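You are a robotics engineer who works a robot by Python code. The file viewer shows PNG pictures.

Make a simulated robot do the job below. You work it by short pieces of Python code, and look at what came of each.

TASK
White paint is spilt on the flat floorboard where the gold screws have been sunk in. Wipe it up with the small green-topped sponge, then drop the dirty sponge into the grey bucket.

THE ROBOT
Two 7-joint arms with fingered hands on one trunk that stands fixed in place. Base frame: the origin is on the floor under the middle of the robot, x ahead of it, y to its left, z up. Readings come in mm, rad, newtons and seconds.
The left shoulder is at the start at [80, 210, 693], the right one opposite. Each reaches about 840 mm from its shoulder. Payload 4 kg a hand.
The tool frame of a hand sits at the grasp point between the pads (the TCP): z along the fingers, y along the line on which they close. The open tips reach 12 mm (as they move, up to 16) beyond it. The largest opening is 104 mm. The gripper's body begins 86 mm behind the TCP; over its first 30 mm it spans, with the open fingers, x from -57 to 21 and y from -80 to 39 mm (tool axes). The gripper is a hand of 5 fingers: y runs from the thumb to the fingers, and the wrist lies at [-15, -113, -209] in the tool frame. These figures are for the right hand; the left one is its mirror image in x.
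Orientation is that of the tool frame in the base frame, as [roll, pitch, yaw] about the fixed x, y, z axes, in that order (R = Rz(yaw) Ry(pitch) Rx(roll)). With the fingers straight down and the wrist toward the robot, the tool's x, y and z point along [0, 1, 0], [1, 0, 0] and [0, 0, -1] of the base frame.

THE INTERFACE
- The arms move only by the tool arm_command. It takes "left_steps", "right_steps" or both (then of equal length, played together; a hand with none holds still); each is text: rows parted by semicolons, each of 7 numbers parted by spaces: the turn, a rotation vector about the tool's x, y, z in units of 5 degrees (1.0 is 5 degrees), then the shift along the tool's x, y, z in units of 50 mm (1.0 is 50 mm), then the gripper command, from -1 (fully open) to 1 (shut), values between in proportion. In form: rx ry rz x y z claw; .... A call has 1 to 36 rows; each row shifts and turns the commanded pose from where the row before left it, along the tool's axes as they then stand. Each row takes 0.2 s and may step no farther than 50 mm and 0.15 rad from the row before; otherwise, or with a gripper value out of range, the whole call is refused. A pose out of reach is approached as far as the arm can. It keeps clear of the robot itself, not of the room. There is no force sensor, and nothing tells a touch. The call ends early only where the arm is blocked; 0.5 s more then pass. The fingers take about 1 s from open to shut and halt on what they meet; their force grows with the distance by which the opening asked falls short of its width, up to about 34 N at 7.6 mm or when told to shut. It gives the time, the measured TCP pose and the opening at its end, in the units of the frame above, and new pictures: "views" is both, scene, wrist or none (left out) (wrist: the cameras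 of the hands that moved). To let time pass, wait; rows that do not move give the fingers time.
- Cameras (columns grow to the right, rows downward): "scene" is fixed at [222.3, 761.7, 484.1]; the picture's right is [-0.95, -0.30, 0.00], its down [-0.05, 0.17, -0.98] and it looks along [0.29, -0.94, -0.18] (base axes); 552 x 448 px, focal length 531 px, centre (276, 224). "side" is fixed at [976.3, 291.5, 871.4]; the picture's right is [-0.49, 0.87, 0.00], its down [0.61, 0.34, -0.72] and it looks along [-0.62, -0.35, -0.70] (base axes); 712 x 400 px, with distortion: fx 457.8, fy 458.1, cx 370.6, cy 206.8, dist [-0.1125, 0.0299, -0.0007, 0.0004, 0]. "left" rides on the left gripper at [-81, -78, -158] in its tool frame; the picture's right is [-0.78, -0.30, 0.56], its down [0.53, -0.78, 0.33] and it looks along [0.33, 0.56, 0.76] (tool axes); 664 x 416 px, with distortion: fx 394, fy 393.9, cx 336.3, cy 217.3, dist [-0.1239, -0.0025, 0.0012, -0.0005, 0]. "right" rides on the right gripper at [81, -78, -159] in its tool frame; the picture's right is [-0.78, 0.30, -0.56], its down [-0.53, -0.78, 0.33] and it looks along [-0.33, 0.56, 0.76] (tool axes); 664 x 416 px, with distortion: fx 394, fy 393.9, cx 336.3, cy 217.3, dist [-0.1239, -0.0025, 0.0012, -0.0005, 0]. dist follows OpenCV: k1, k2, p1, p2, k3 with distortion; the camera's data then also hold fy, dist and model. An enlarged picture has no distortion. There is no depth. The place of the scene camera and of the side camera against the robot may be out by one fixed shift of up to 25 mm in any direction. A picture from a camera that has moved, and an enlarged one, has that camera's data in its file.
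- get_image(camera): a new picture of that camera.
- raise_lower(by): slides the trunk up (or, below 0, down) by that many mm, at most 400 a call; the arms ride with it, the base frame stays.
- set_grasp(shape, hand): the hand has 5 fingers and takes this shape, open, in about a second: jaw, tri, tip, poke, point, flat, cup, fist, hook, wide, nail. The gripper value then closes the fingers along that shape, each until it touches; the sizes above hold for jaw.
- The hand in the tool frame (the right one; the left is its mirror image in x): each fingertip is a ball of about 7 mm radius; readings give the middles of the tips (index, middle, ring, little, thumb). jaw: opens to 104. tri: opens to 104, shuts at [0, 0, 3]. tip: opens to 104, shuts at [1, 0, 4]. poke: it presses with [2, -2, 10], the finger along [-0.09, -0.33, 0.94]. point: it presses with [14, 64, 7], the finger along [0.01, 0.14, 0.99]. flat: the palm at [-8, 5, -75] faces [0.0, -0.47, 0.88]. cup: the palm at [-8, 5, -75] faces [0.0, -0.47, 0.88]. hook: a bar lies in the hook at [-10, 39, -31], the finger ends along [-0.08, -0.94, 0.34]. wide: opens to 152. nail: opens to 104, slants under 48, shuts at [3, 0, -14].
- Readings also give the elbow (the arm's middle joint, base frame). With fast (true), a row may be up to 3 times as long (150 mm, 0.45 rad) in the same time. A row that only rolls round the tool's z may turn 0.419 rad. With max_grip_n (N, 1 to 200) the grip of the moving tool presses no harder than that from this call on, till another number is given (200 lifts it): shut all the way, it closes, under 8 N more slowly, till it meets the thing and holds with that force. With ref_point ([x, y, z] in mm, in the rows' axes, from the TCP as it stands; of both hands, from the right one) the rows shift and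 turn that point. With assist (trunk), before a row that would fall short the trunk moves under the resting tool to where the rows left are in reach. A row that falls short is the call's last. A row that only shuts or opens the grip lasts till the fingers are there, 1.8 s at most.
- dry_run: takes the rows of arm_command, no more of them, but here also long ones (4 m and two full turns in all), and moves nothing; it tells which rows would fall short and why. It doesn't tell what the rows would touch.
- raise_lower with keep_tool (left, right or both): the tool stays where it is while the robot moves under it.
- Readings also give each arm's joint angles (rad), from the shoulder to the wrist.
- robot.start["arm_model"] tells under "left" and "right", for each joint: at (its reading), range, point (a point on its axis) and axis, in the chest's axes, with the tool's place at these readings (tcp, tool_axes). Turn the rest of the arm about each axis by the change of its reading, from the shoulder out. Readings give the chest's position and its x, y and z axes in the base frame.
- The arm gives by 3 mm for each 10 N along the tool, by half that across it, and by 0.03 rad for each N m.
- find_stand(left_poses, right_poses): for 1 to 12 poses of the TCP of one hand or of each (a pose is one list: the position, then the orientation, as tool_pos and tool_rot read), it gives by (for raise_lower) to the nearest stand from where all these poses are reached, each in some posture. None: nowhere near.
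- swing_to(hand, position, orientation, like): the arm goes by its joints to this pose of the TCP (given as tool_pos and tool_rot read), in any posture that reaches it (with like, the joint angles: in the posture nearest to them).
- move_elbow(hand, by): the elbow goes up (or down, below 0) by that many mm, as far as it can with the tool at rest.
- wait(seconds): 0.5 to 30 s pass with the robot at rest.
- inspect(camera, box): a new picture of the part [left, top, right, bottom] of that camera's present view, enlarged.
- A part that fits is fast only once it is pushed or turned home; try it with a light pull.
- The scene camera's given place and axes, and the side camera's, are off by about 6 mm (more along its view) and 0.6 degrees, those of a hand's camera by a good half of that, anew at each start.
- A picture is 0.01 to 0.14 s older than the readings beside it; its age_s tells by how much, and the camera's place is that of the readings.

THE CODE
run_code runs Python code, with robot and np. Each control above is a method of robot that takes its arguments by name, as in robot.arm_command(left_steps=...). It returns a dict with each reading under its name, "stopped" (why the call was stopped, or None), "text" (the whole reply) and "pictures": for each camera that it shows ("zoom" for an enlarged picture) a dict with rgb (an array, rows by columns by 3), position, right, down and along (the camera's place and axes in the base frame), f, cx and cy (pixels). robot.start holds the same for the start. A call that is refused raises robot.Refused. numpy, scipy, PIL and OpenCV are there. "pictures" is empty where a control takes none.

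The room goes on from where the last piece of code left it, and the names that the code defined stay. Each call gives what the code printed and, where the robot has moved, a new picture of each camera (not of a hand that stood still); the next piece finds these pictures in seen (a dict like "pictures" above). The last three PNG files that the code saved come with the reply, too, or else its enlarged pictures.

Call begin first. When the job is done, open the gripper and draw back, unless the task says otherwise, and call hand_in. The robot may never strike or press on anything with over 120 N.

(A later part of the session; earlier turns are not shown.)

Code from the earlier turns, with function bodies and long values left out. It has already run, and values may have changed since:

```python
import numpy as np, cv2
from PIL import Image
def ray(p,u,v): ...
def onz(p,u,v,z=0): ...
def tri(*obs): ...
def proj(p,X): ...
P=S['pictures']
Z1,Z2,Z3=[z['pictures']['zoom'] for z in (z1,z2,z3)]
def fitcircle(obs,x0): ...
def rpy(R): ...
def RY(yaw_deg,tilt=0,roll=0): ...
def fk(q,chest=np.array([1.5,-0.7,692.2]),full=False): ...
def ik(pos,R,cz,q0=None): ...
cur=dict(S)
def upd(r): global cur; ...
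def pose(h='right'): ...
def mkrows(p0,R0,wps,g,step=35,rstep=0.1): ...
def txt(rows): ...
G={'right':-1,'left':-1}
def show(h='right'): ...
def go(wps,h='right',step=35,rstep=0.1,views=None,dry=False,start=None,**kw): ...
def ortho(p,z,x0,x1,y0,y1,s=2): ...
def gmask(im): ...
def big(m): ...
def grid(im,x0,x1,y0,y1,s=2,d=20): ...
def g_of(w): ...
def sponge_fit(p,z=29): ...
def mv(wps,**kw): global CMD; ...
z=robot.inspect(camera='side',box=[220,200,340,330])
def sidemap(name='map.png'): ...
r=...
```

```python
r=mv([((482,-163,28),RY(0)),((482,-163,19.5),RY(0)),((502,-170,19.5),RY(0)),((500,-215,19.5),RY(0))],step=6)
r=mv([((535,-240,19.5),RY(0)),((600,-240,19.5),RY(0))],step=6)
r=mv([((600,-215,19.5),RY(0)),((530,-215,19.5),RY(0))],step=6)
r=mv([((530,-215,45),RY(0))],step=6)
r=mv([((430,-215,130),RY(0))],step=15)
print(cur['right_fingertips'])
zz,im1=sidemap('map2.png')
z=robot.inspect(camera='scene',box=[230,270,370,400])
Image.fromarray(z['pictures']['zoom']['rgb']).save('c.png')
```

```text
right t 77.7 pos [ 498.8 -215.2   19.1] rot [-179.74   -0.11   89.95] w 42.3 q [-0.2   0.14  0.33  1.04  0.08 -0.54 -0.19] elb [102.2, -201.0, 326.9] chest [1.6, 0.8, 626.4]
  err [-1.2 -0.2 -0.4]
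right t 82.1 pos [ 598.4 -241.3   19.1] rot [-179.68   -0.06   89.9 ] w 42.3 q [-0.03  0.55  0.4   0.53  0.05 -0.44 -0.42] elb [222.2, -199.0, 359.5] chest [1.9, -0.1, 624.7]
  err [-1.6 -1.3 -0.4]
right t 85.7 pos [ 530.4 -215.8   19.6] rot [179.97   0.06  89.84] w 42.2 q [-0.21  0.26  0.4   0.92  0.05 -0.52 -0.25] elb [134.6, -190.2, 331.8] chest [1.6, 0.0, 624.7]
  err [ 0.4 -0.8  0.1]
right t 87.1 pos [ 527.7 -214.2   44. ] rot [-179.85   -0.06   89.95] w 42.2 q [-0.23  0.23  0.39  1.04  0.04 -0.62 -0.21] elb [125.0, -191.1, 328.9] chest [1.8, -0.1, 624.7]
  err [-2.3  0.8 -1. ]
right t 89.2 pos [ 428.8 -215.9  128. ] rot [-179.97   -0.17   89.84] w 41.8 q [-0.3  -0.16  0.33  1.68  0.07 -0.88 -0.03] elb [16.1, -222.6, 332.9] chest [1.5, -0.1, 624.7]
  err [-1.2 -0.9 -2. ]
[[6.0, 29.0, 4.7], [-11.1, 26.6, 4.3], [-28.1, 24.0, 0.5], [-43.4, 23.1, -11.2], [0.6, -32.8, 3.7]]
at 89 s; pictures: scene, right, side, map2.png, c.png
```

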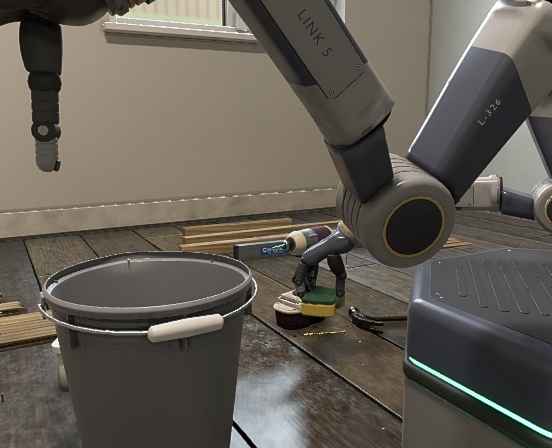

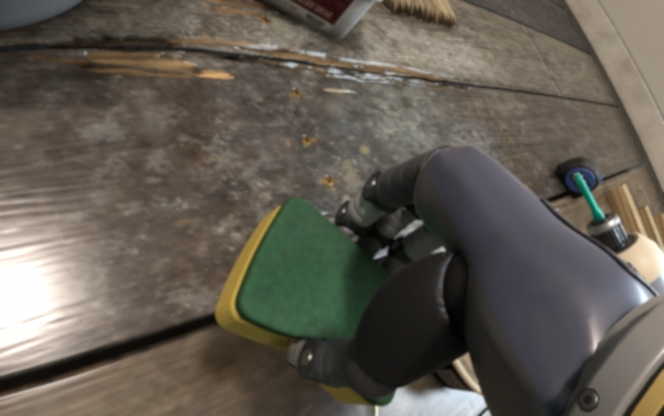

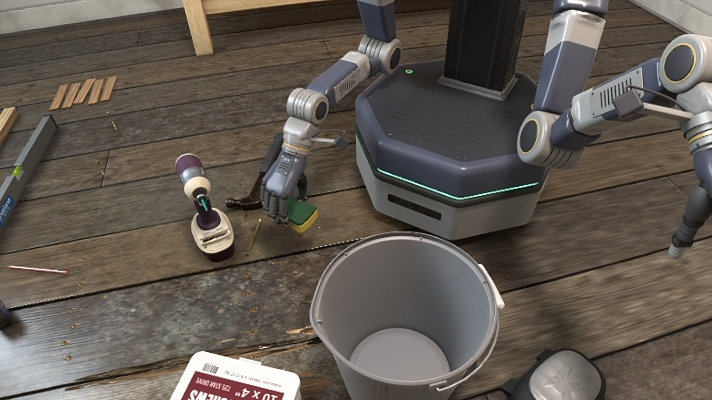

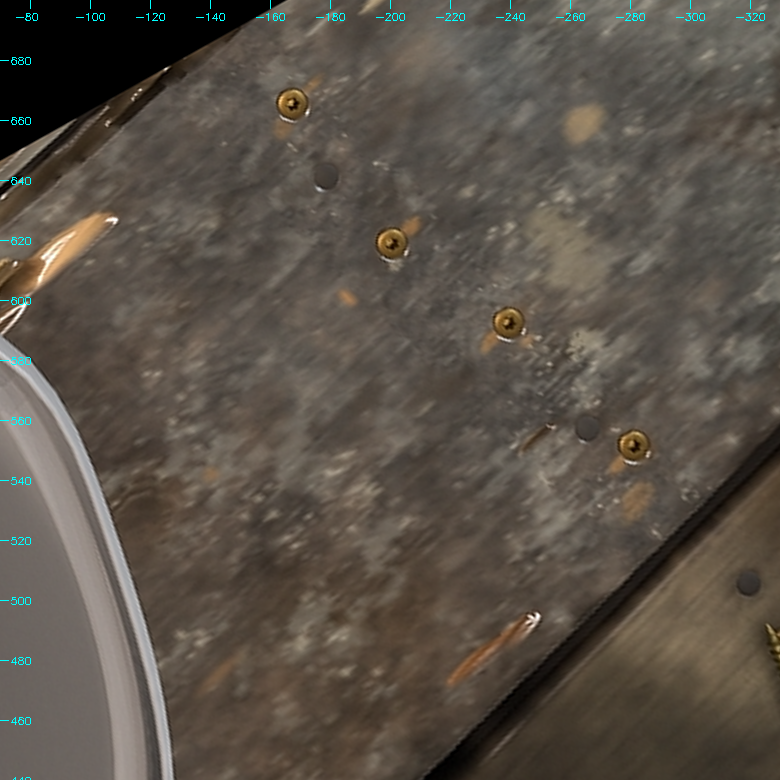

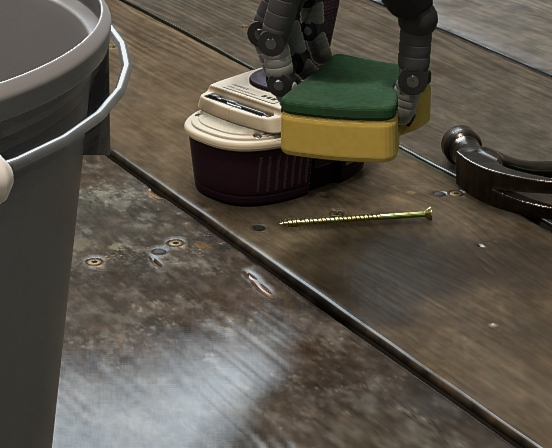

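```python
r=mv([((440,-215,250),RY(0))],step=20)
zc=robot.inspect(camera='side',box=[200,170,350,340])['pictures']['zoom']
a=Z1['rgb'].astype(float);b=zc['rgb'].astype(float)
b2=b*np.median(a[300:,:250].reshape(-1,3),0)/np.median(b[300:,:250].reshape(-1,3),0)
d=np.clip(128+3*(cv2.GaussianBlur(b2,(0,0),1)-cv2.GaussianBlur(a,(0,0),1)),0,255)
im=np.vstack([np.hstack([a[:,150:520],b[:,150:520],d[:,150:520]])]).astype(np.uint8)
Image.fromarray(cv2.resize(im,None,fx=1.5,fy=1.5,interpolation=cv2.INTER_CUBIC)).save('diff.png')
z=robot.inspect(camera='side',box=[235,265,305,330])
Image.fromarray(z['pictures']['zoom']['rgb']).save('c.png')
```

```text
right t 91.0 pos [ 438.5 -215.3  246.8] rot [-179.97   -0.17   89.84] w 41.8 q [-0.27 -0.01  0.35  1.97  0.05 -1.32 -0.07] elb [57.5, -208.8, 323.2] chest [1.6, -0.1, 624.7]
  err [-1.5 -0.3 -3.2]
at 91 s; pictures: scene, right, side, diff.png, c.png
```

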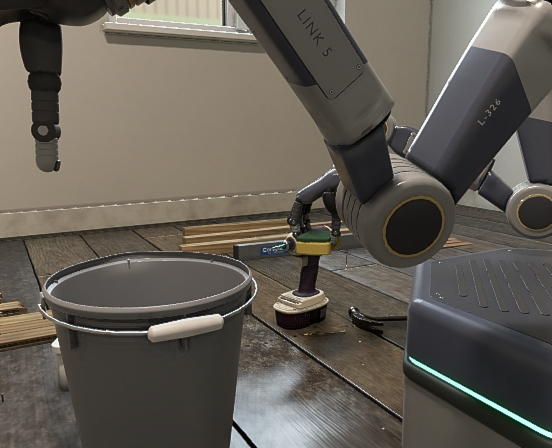

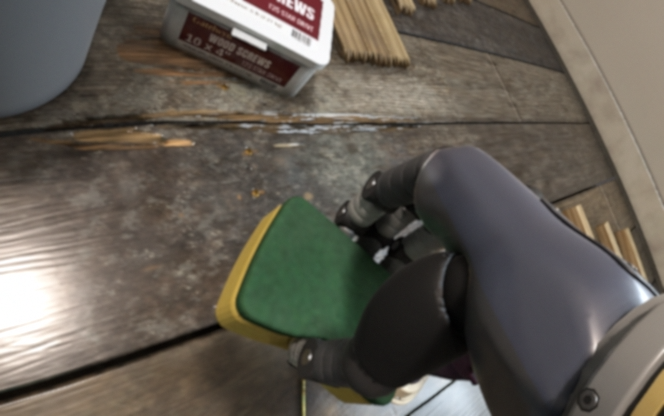

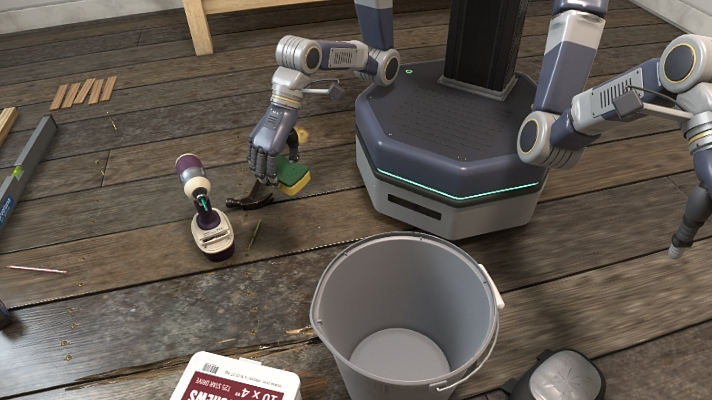

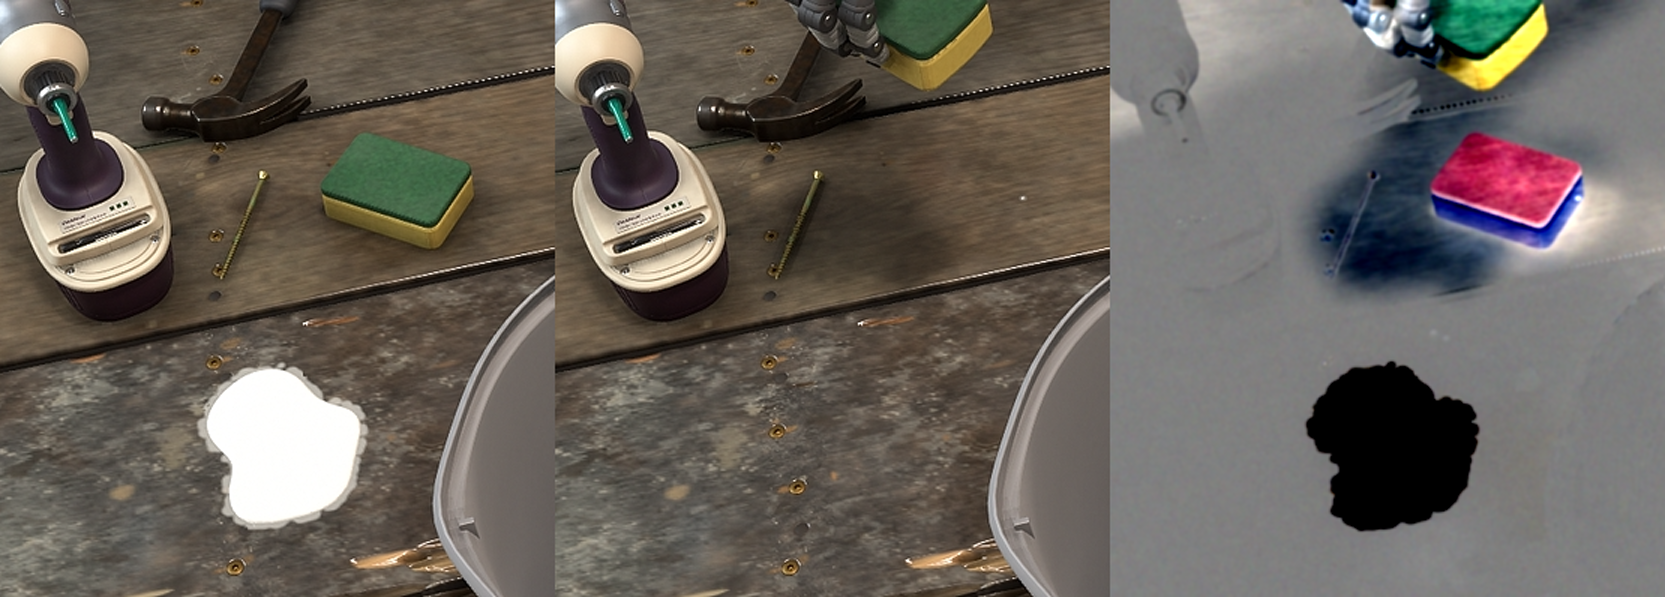

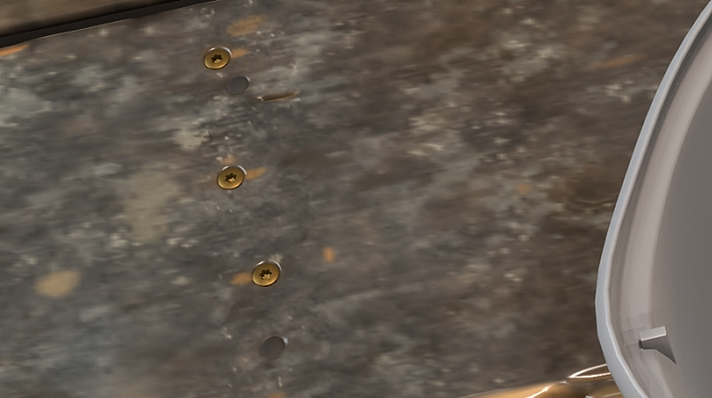

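```python
r=mv([((470,-215,100),RY(0)),((488,-218,45),RY(0))],step=20)
r=mv([((488,-218,28),RY(0)),((488,-218,19.5),RY(0)),((530,-225,19.5),RY(0)),((605,-225,19.5),RY(0))],step=6)
r=mv([((630,-180,19.5),RY(0)),((500,-180,19.5),RY(0))],step=6)
r=mv([((500,-180,45),RY(0))],step=6)
r=mv([((440,-215,250),RY(0))],step=20)
zc=robot.inspect(camera='side',box=[200,170,350,340])['pictures']['zoom']
bprev=b2
b=zc['rgb'].astype(float)
b2=b*np.median(a[300:,:250].reshape(-1,3),0)/np.median(b[300:,:250].reshape(-1,3),0)
f=lambda x,y:np.clip(128+5*(cv2.GaussianBlur(x,(0,0),1)-cv2.GaussianBlur(y,(0,0),1)),0,255)
im=np.hstack([b[:,150:520],f(b2,a)[:,150:520],f(b2,bprev)[:,150:520]]).astype(np.uint8)
Image.fromarray(cv2.resize(im,None,fx=1.5,fy=1.5,interpolation=cv2.INTER_CUBIC)).save('diff.png')
# bucket rim, with the side camera's offset taken out
ps=dict(P['side']);ps['position']=np.array(ps['position'])+np.array([2.,3.,-13.])
obs2=[(ps,u,v) for u,v in [(322,280),(350,247),(400,232),(450,243),(480,270),(498,310),(490,345),(460,375),(410,386),(360,373),(325,343)]]
obs2+=[(P['left'],u,v) for u,v in [(410,157),(450,178),(480,220),(492,270),(480,320),(440,368),(360,172),(320,200),(295,245)]]
print(fitcircle(obs2,[590,140,280,140]))
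mv([((460,-180,380),RY(10,-10)),((560,-20,380),RY(30,-15)),((585,130,380),RY(35,-15)),((585,130,310),RY(35,-15))],dry=True)
```

```text
right t 93.6 pos [ 487.4 -216.9   41.5] rot [-179.85   -0.17   89.84] w 41.8 q [-0.23  0.08  0.35  1.19  0.08 -0.62 -0.17] elb [83.0, -203.0, 325.7] chest [1.7, -0.1, 624.7]
  err [-0.6  1.1 -3.5]
right t 99.3 pos [ 604.2 -225.    18.1] rot [-179.74   -0.17   89.84] w 42.8 q [-0.06  0.58  0.42  0.49 -0.01 -0.41 -0.35] elb [226.8, -193.7, 361.9] chest [1.8, 0.0, 625.1]
  err [-0.8  0.  -1.4]
right t 106.0 pos [ 501.2 -179.3   19.4] rot [179.97   0.06  89.9 ] w 41.9 q [-0.36  0.15  0.39  1.04 -0.06 -0.53  0.  ] elb [101.3, -194.2, 327.1] chest [1.6, 0.0, 625.1]
  err [ 1.2  0.7 -0.1]
right t 107.2 pos [ 499.4 -179.8   42.6] rot [-179.91   -0.06   89.9 ] w 41.9 q [-0.37  0.12  0.38  1.15 -0.05 -0.61  0.01] elb [96.4, -196.0, 326.9] chest [1.7, -0.1, 625.1]
  err [-0.6  0.2 -2.4]
right t 109.9 pos [ 440.2 -213.3  247.5] rot [-179.91   -0.06   89.9 ] w 41.9 q [-0.32 -0.01  0.4   1.97  0.05 -1.32 -0.07] elb [59.6, -210.4, 325.5] chest [1.6, -0.1, 625.1]
  err [ 0.2  1.7 -2.5]
(array([598.23, 143.  , 263.16, 140.4 ]), array([-3.04, -0.59,  2.1 ,  2.87, -2.01,  2.23,  2.18,  2.13, -0.51,
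       -1.38,  0.87,  8.91,  0.8 , -2.85, -0.15, -0.62, -2.9 , -1.41,
       -0.84, -5.76]))
every row is in reach
right fingertips at the last pose, as now bent (base frame): [[607.0, 150.0, 312.0], [615.0, 135.0, 312.0], [621.0, 119.0, 314.0], [626.0, 104.0, 326.0], [560.0, 112.0, 297.0]]
at 110 s; pictures: scene, side, diff.png
```

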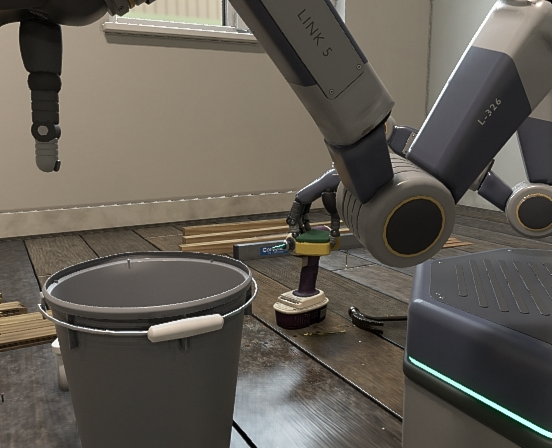

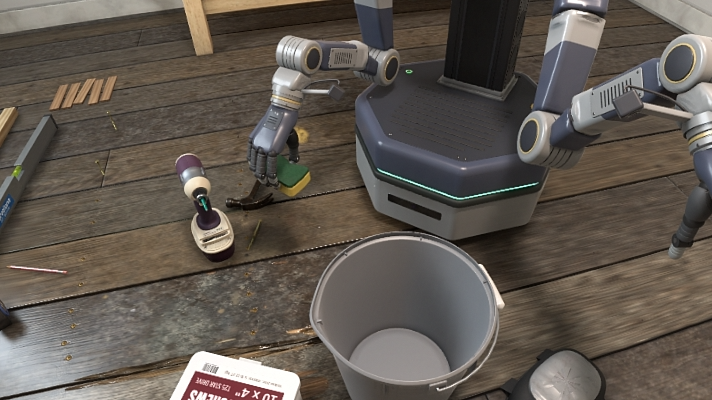

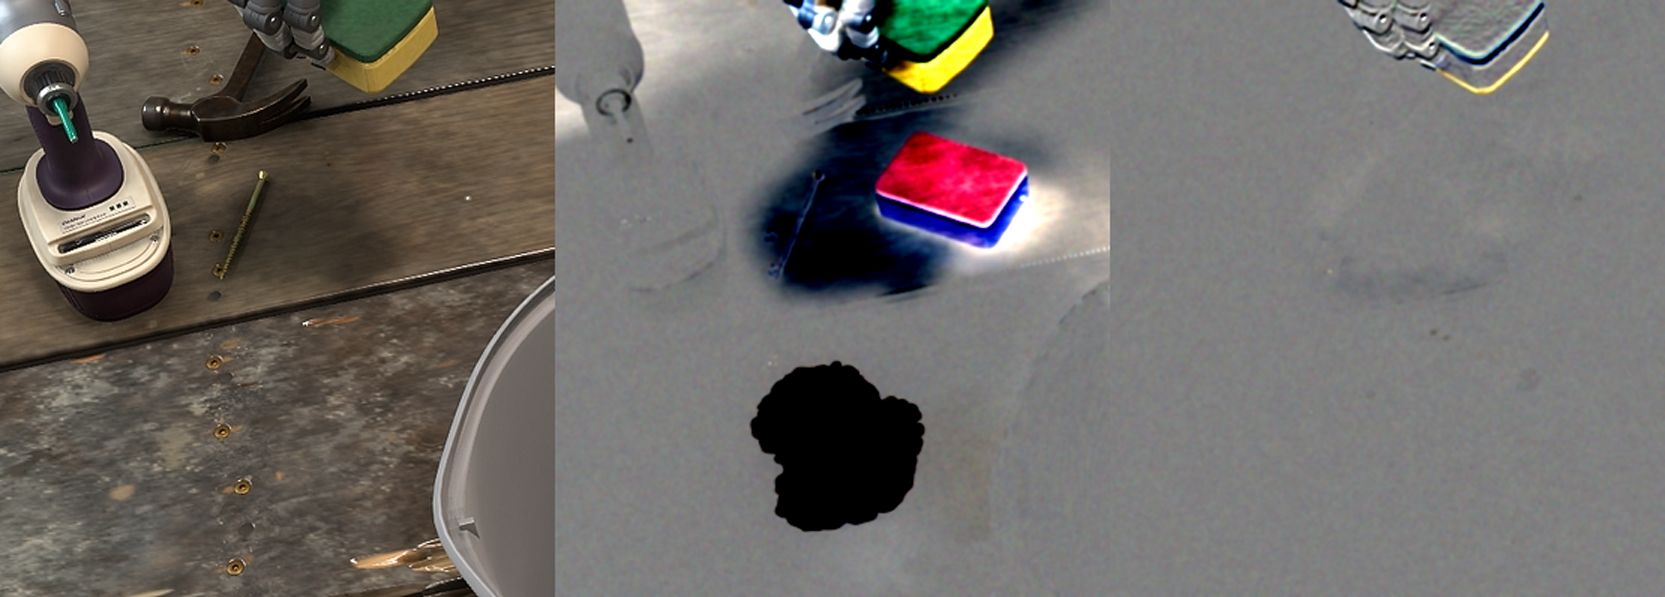

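```python
r=mv([((470,-190,370),RY(10,-12)),((560,-20,370),RY(28,-15)),((592,138,370),RY(35,-15))],step=22)
print(cur['right_fingertips'])
```

```text
right t 115.6 pos [592.  137.1 368.6] rot [164.95  -0.11 124.96] w 42.1 q [-0.66  0.77  0.18  1.25 -0.02 -1.11 -0.13] elb [228.9, -86.1, 398.3] chest [2.0, 0.4, 625.2]
  err [ 0.  -0.9 -1.4]
[[5.5, 28.8, 5.0], [-11.9, 26.7, 4.5], [-27.8, 23.3, 0.7], [-43.4, 23.1, -11.2], [1.9, -33.0, 3.0]]
at 116 s; pictures: scene, right, side
```

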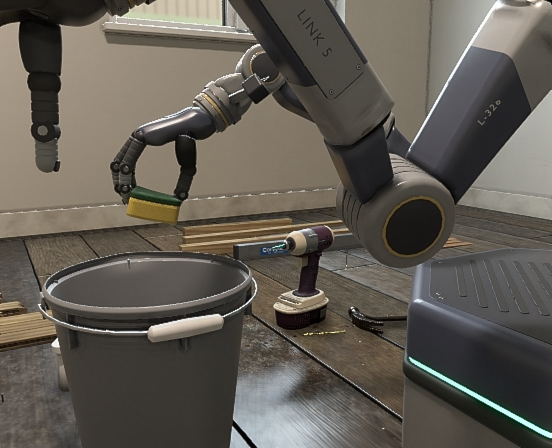

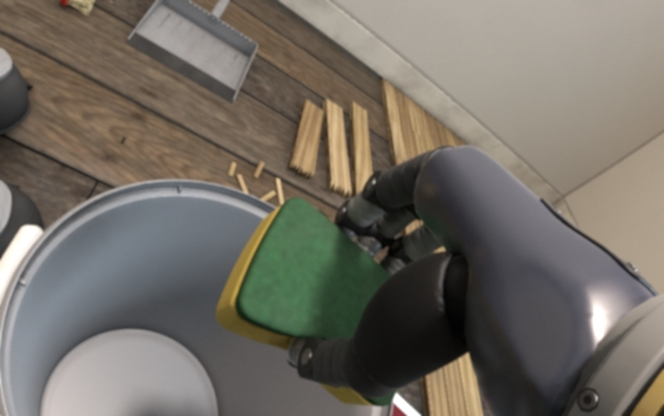

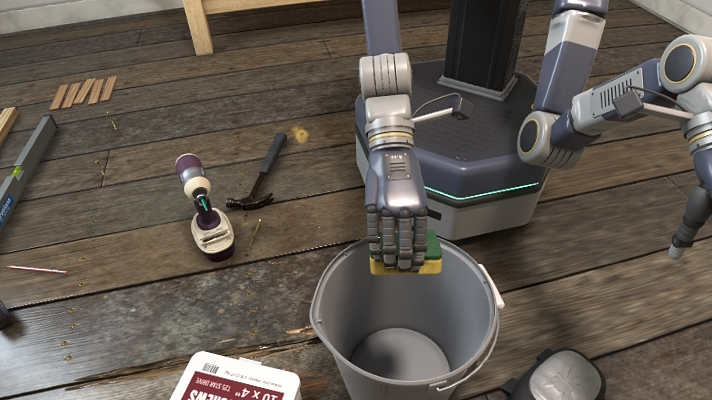

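```python
r=mv([((597,142,255),RY(35,-5))],step=15,views='both')
Image.fromarray(r['pictures']['scene']['rgb']).save('a.png')
G['right']=-1
r=upd(robot.arm_command(right_steps=txt([[0,0,0,0,0,0,g] for g in (-0.1,-0.4,-0.7,-1,-1,-1)])));show()
r=mv([((592,138,390),RY(35,-15))],step=20)
```

```text
right t 117.8 pos [596.4 141.7 253. ] rot [174.81  -0.34 124.96] w 42.1 q [-0.64  0.78  0.17  0.91 -0.03 -0.95 -0.13] elb [236.0, -90.6, 399.0] chest [2.1, 0.4, 625.2]
  err [-0.6 -0.3 -2. ]
right t 120.6 pos [596.4 141.8 253.2] rot [174.81  -0.34 124.96] w 103.4 q [-0.64  0.78  0.17  0.91 -0.03 -0.95 -0.13] elb [236.8, -89.6, 398.6] chest [2.0, 0.4, 625.2]
right t 122.5 pos [592.2 137.  389.1] rot [165.24  -0.23 124.85] w 103.4 q [-0.67  0.81  0.18  1.27 -0.03 -1.17 -0.13] elb [235.5, -81.8, 403.6] chest [2.0, 0.4, 624.8]
  err [ 0.2 -1.  -0.9]
at 122 s; pictures: scene, right, side, a.png
```

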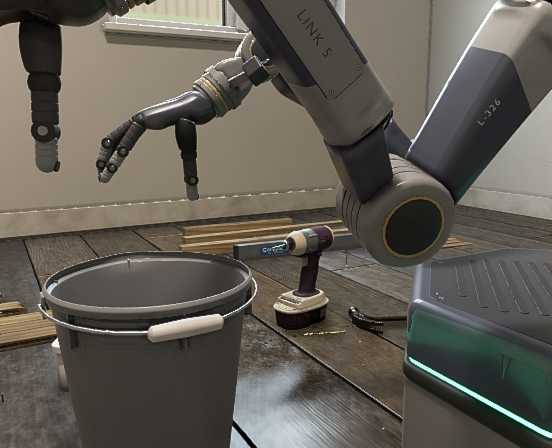

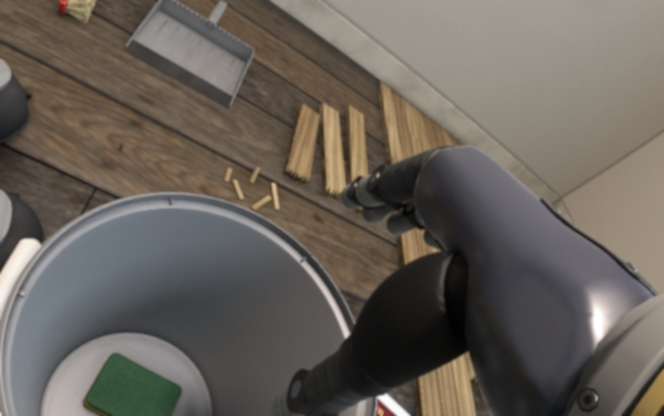

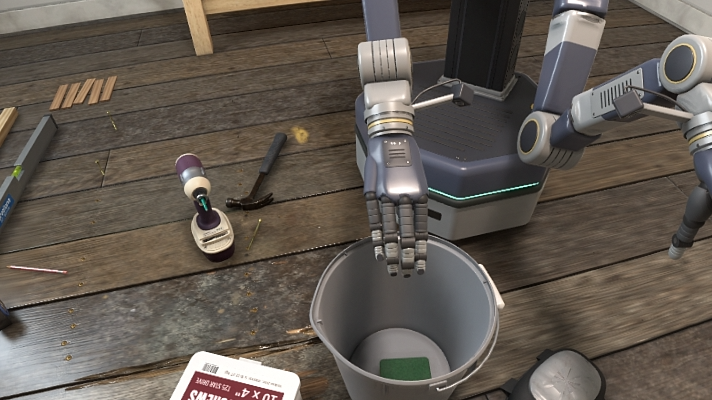

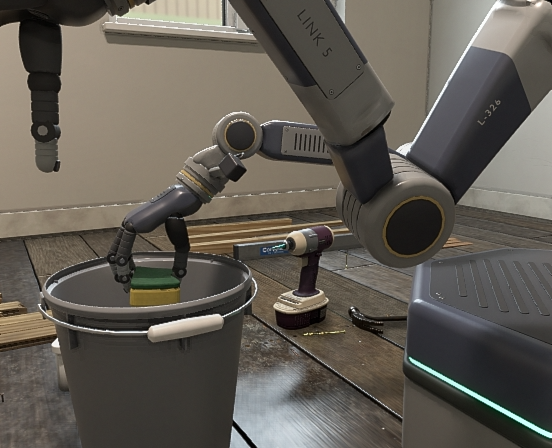

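```python
r=mv([((560,-50,420),RY(20,-15)),((480,-270,430),RY(0,-10))],step=30)
r=upd(robot.wait(seconds=2))
z=robot.inspect(camera='side',box=[180,190,520,400])
z=robot.inspect(camera='right',box=[40,170,280,380])
```

```text
right t 125.9 pos [ 479.1 -270.8  426.7] rot [170.23   0.06  89.78] w 103.4 q [-0.16  0.54  0.53  2.11  0.03 -1.81 -0.39] elb [216.9, -176.9, 361.0] chest [1.8, -0.1, 624.5]
  err [-0.9 -0.8 -3.3]
at 128 s; pictures: scene, right, side, 130_zoom.png, 131_zoom.png
```

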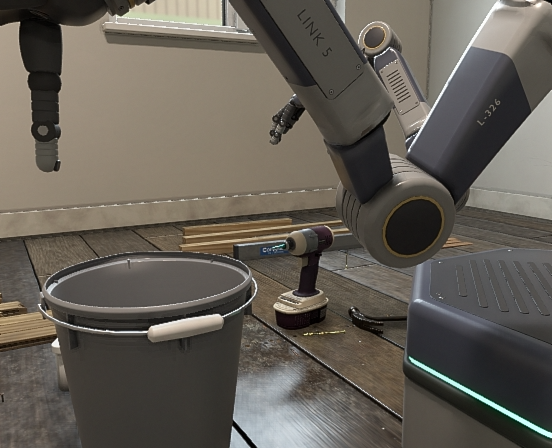

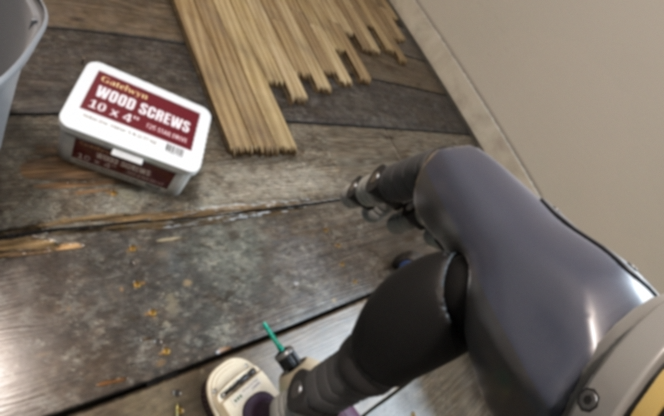

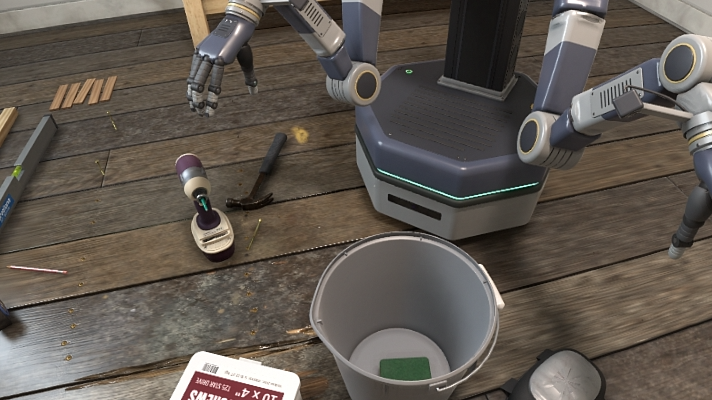

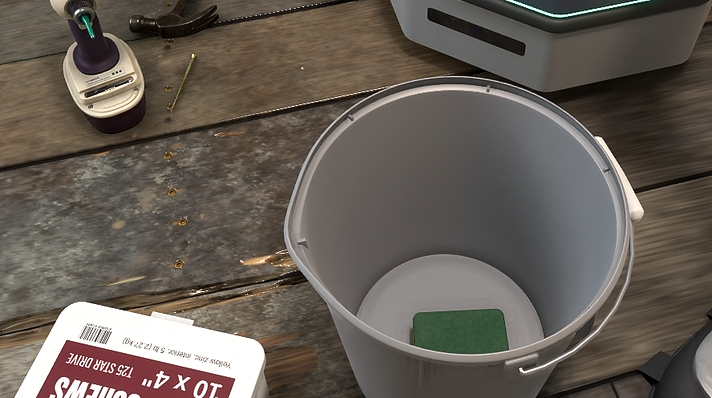

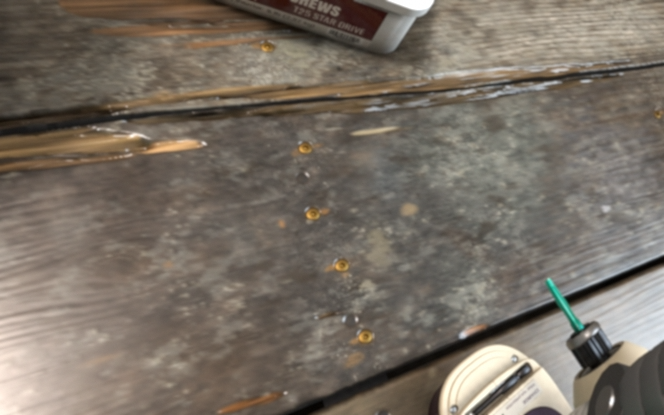

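Request:
hand_in()

```text
Handed in.
```

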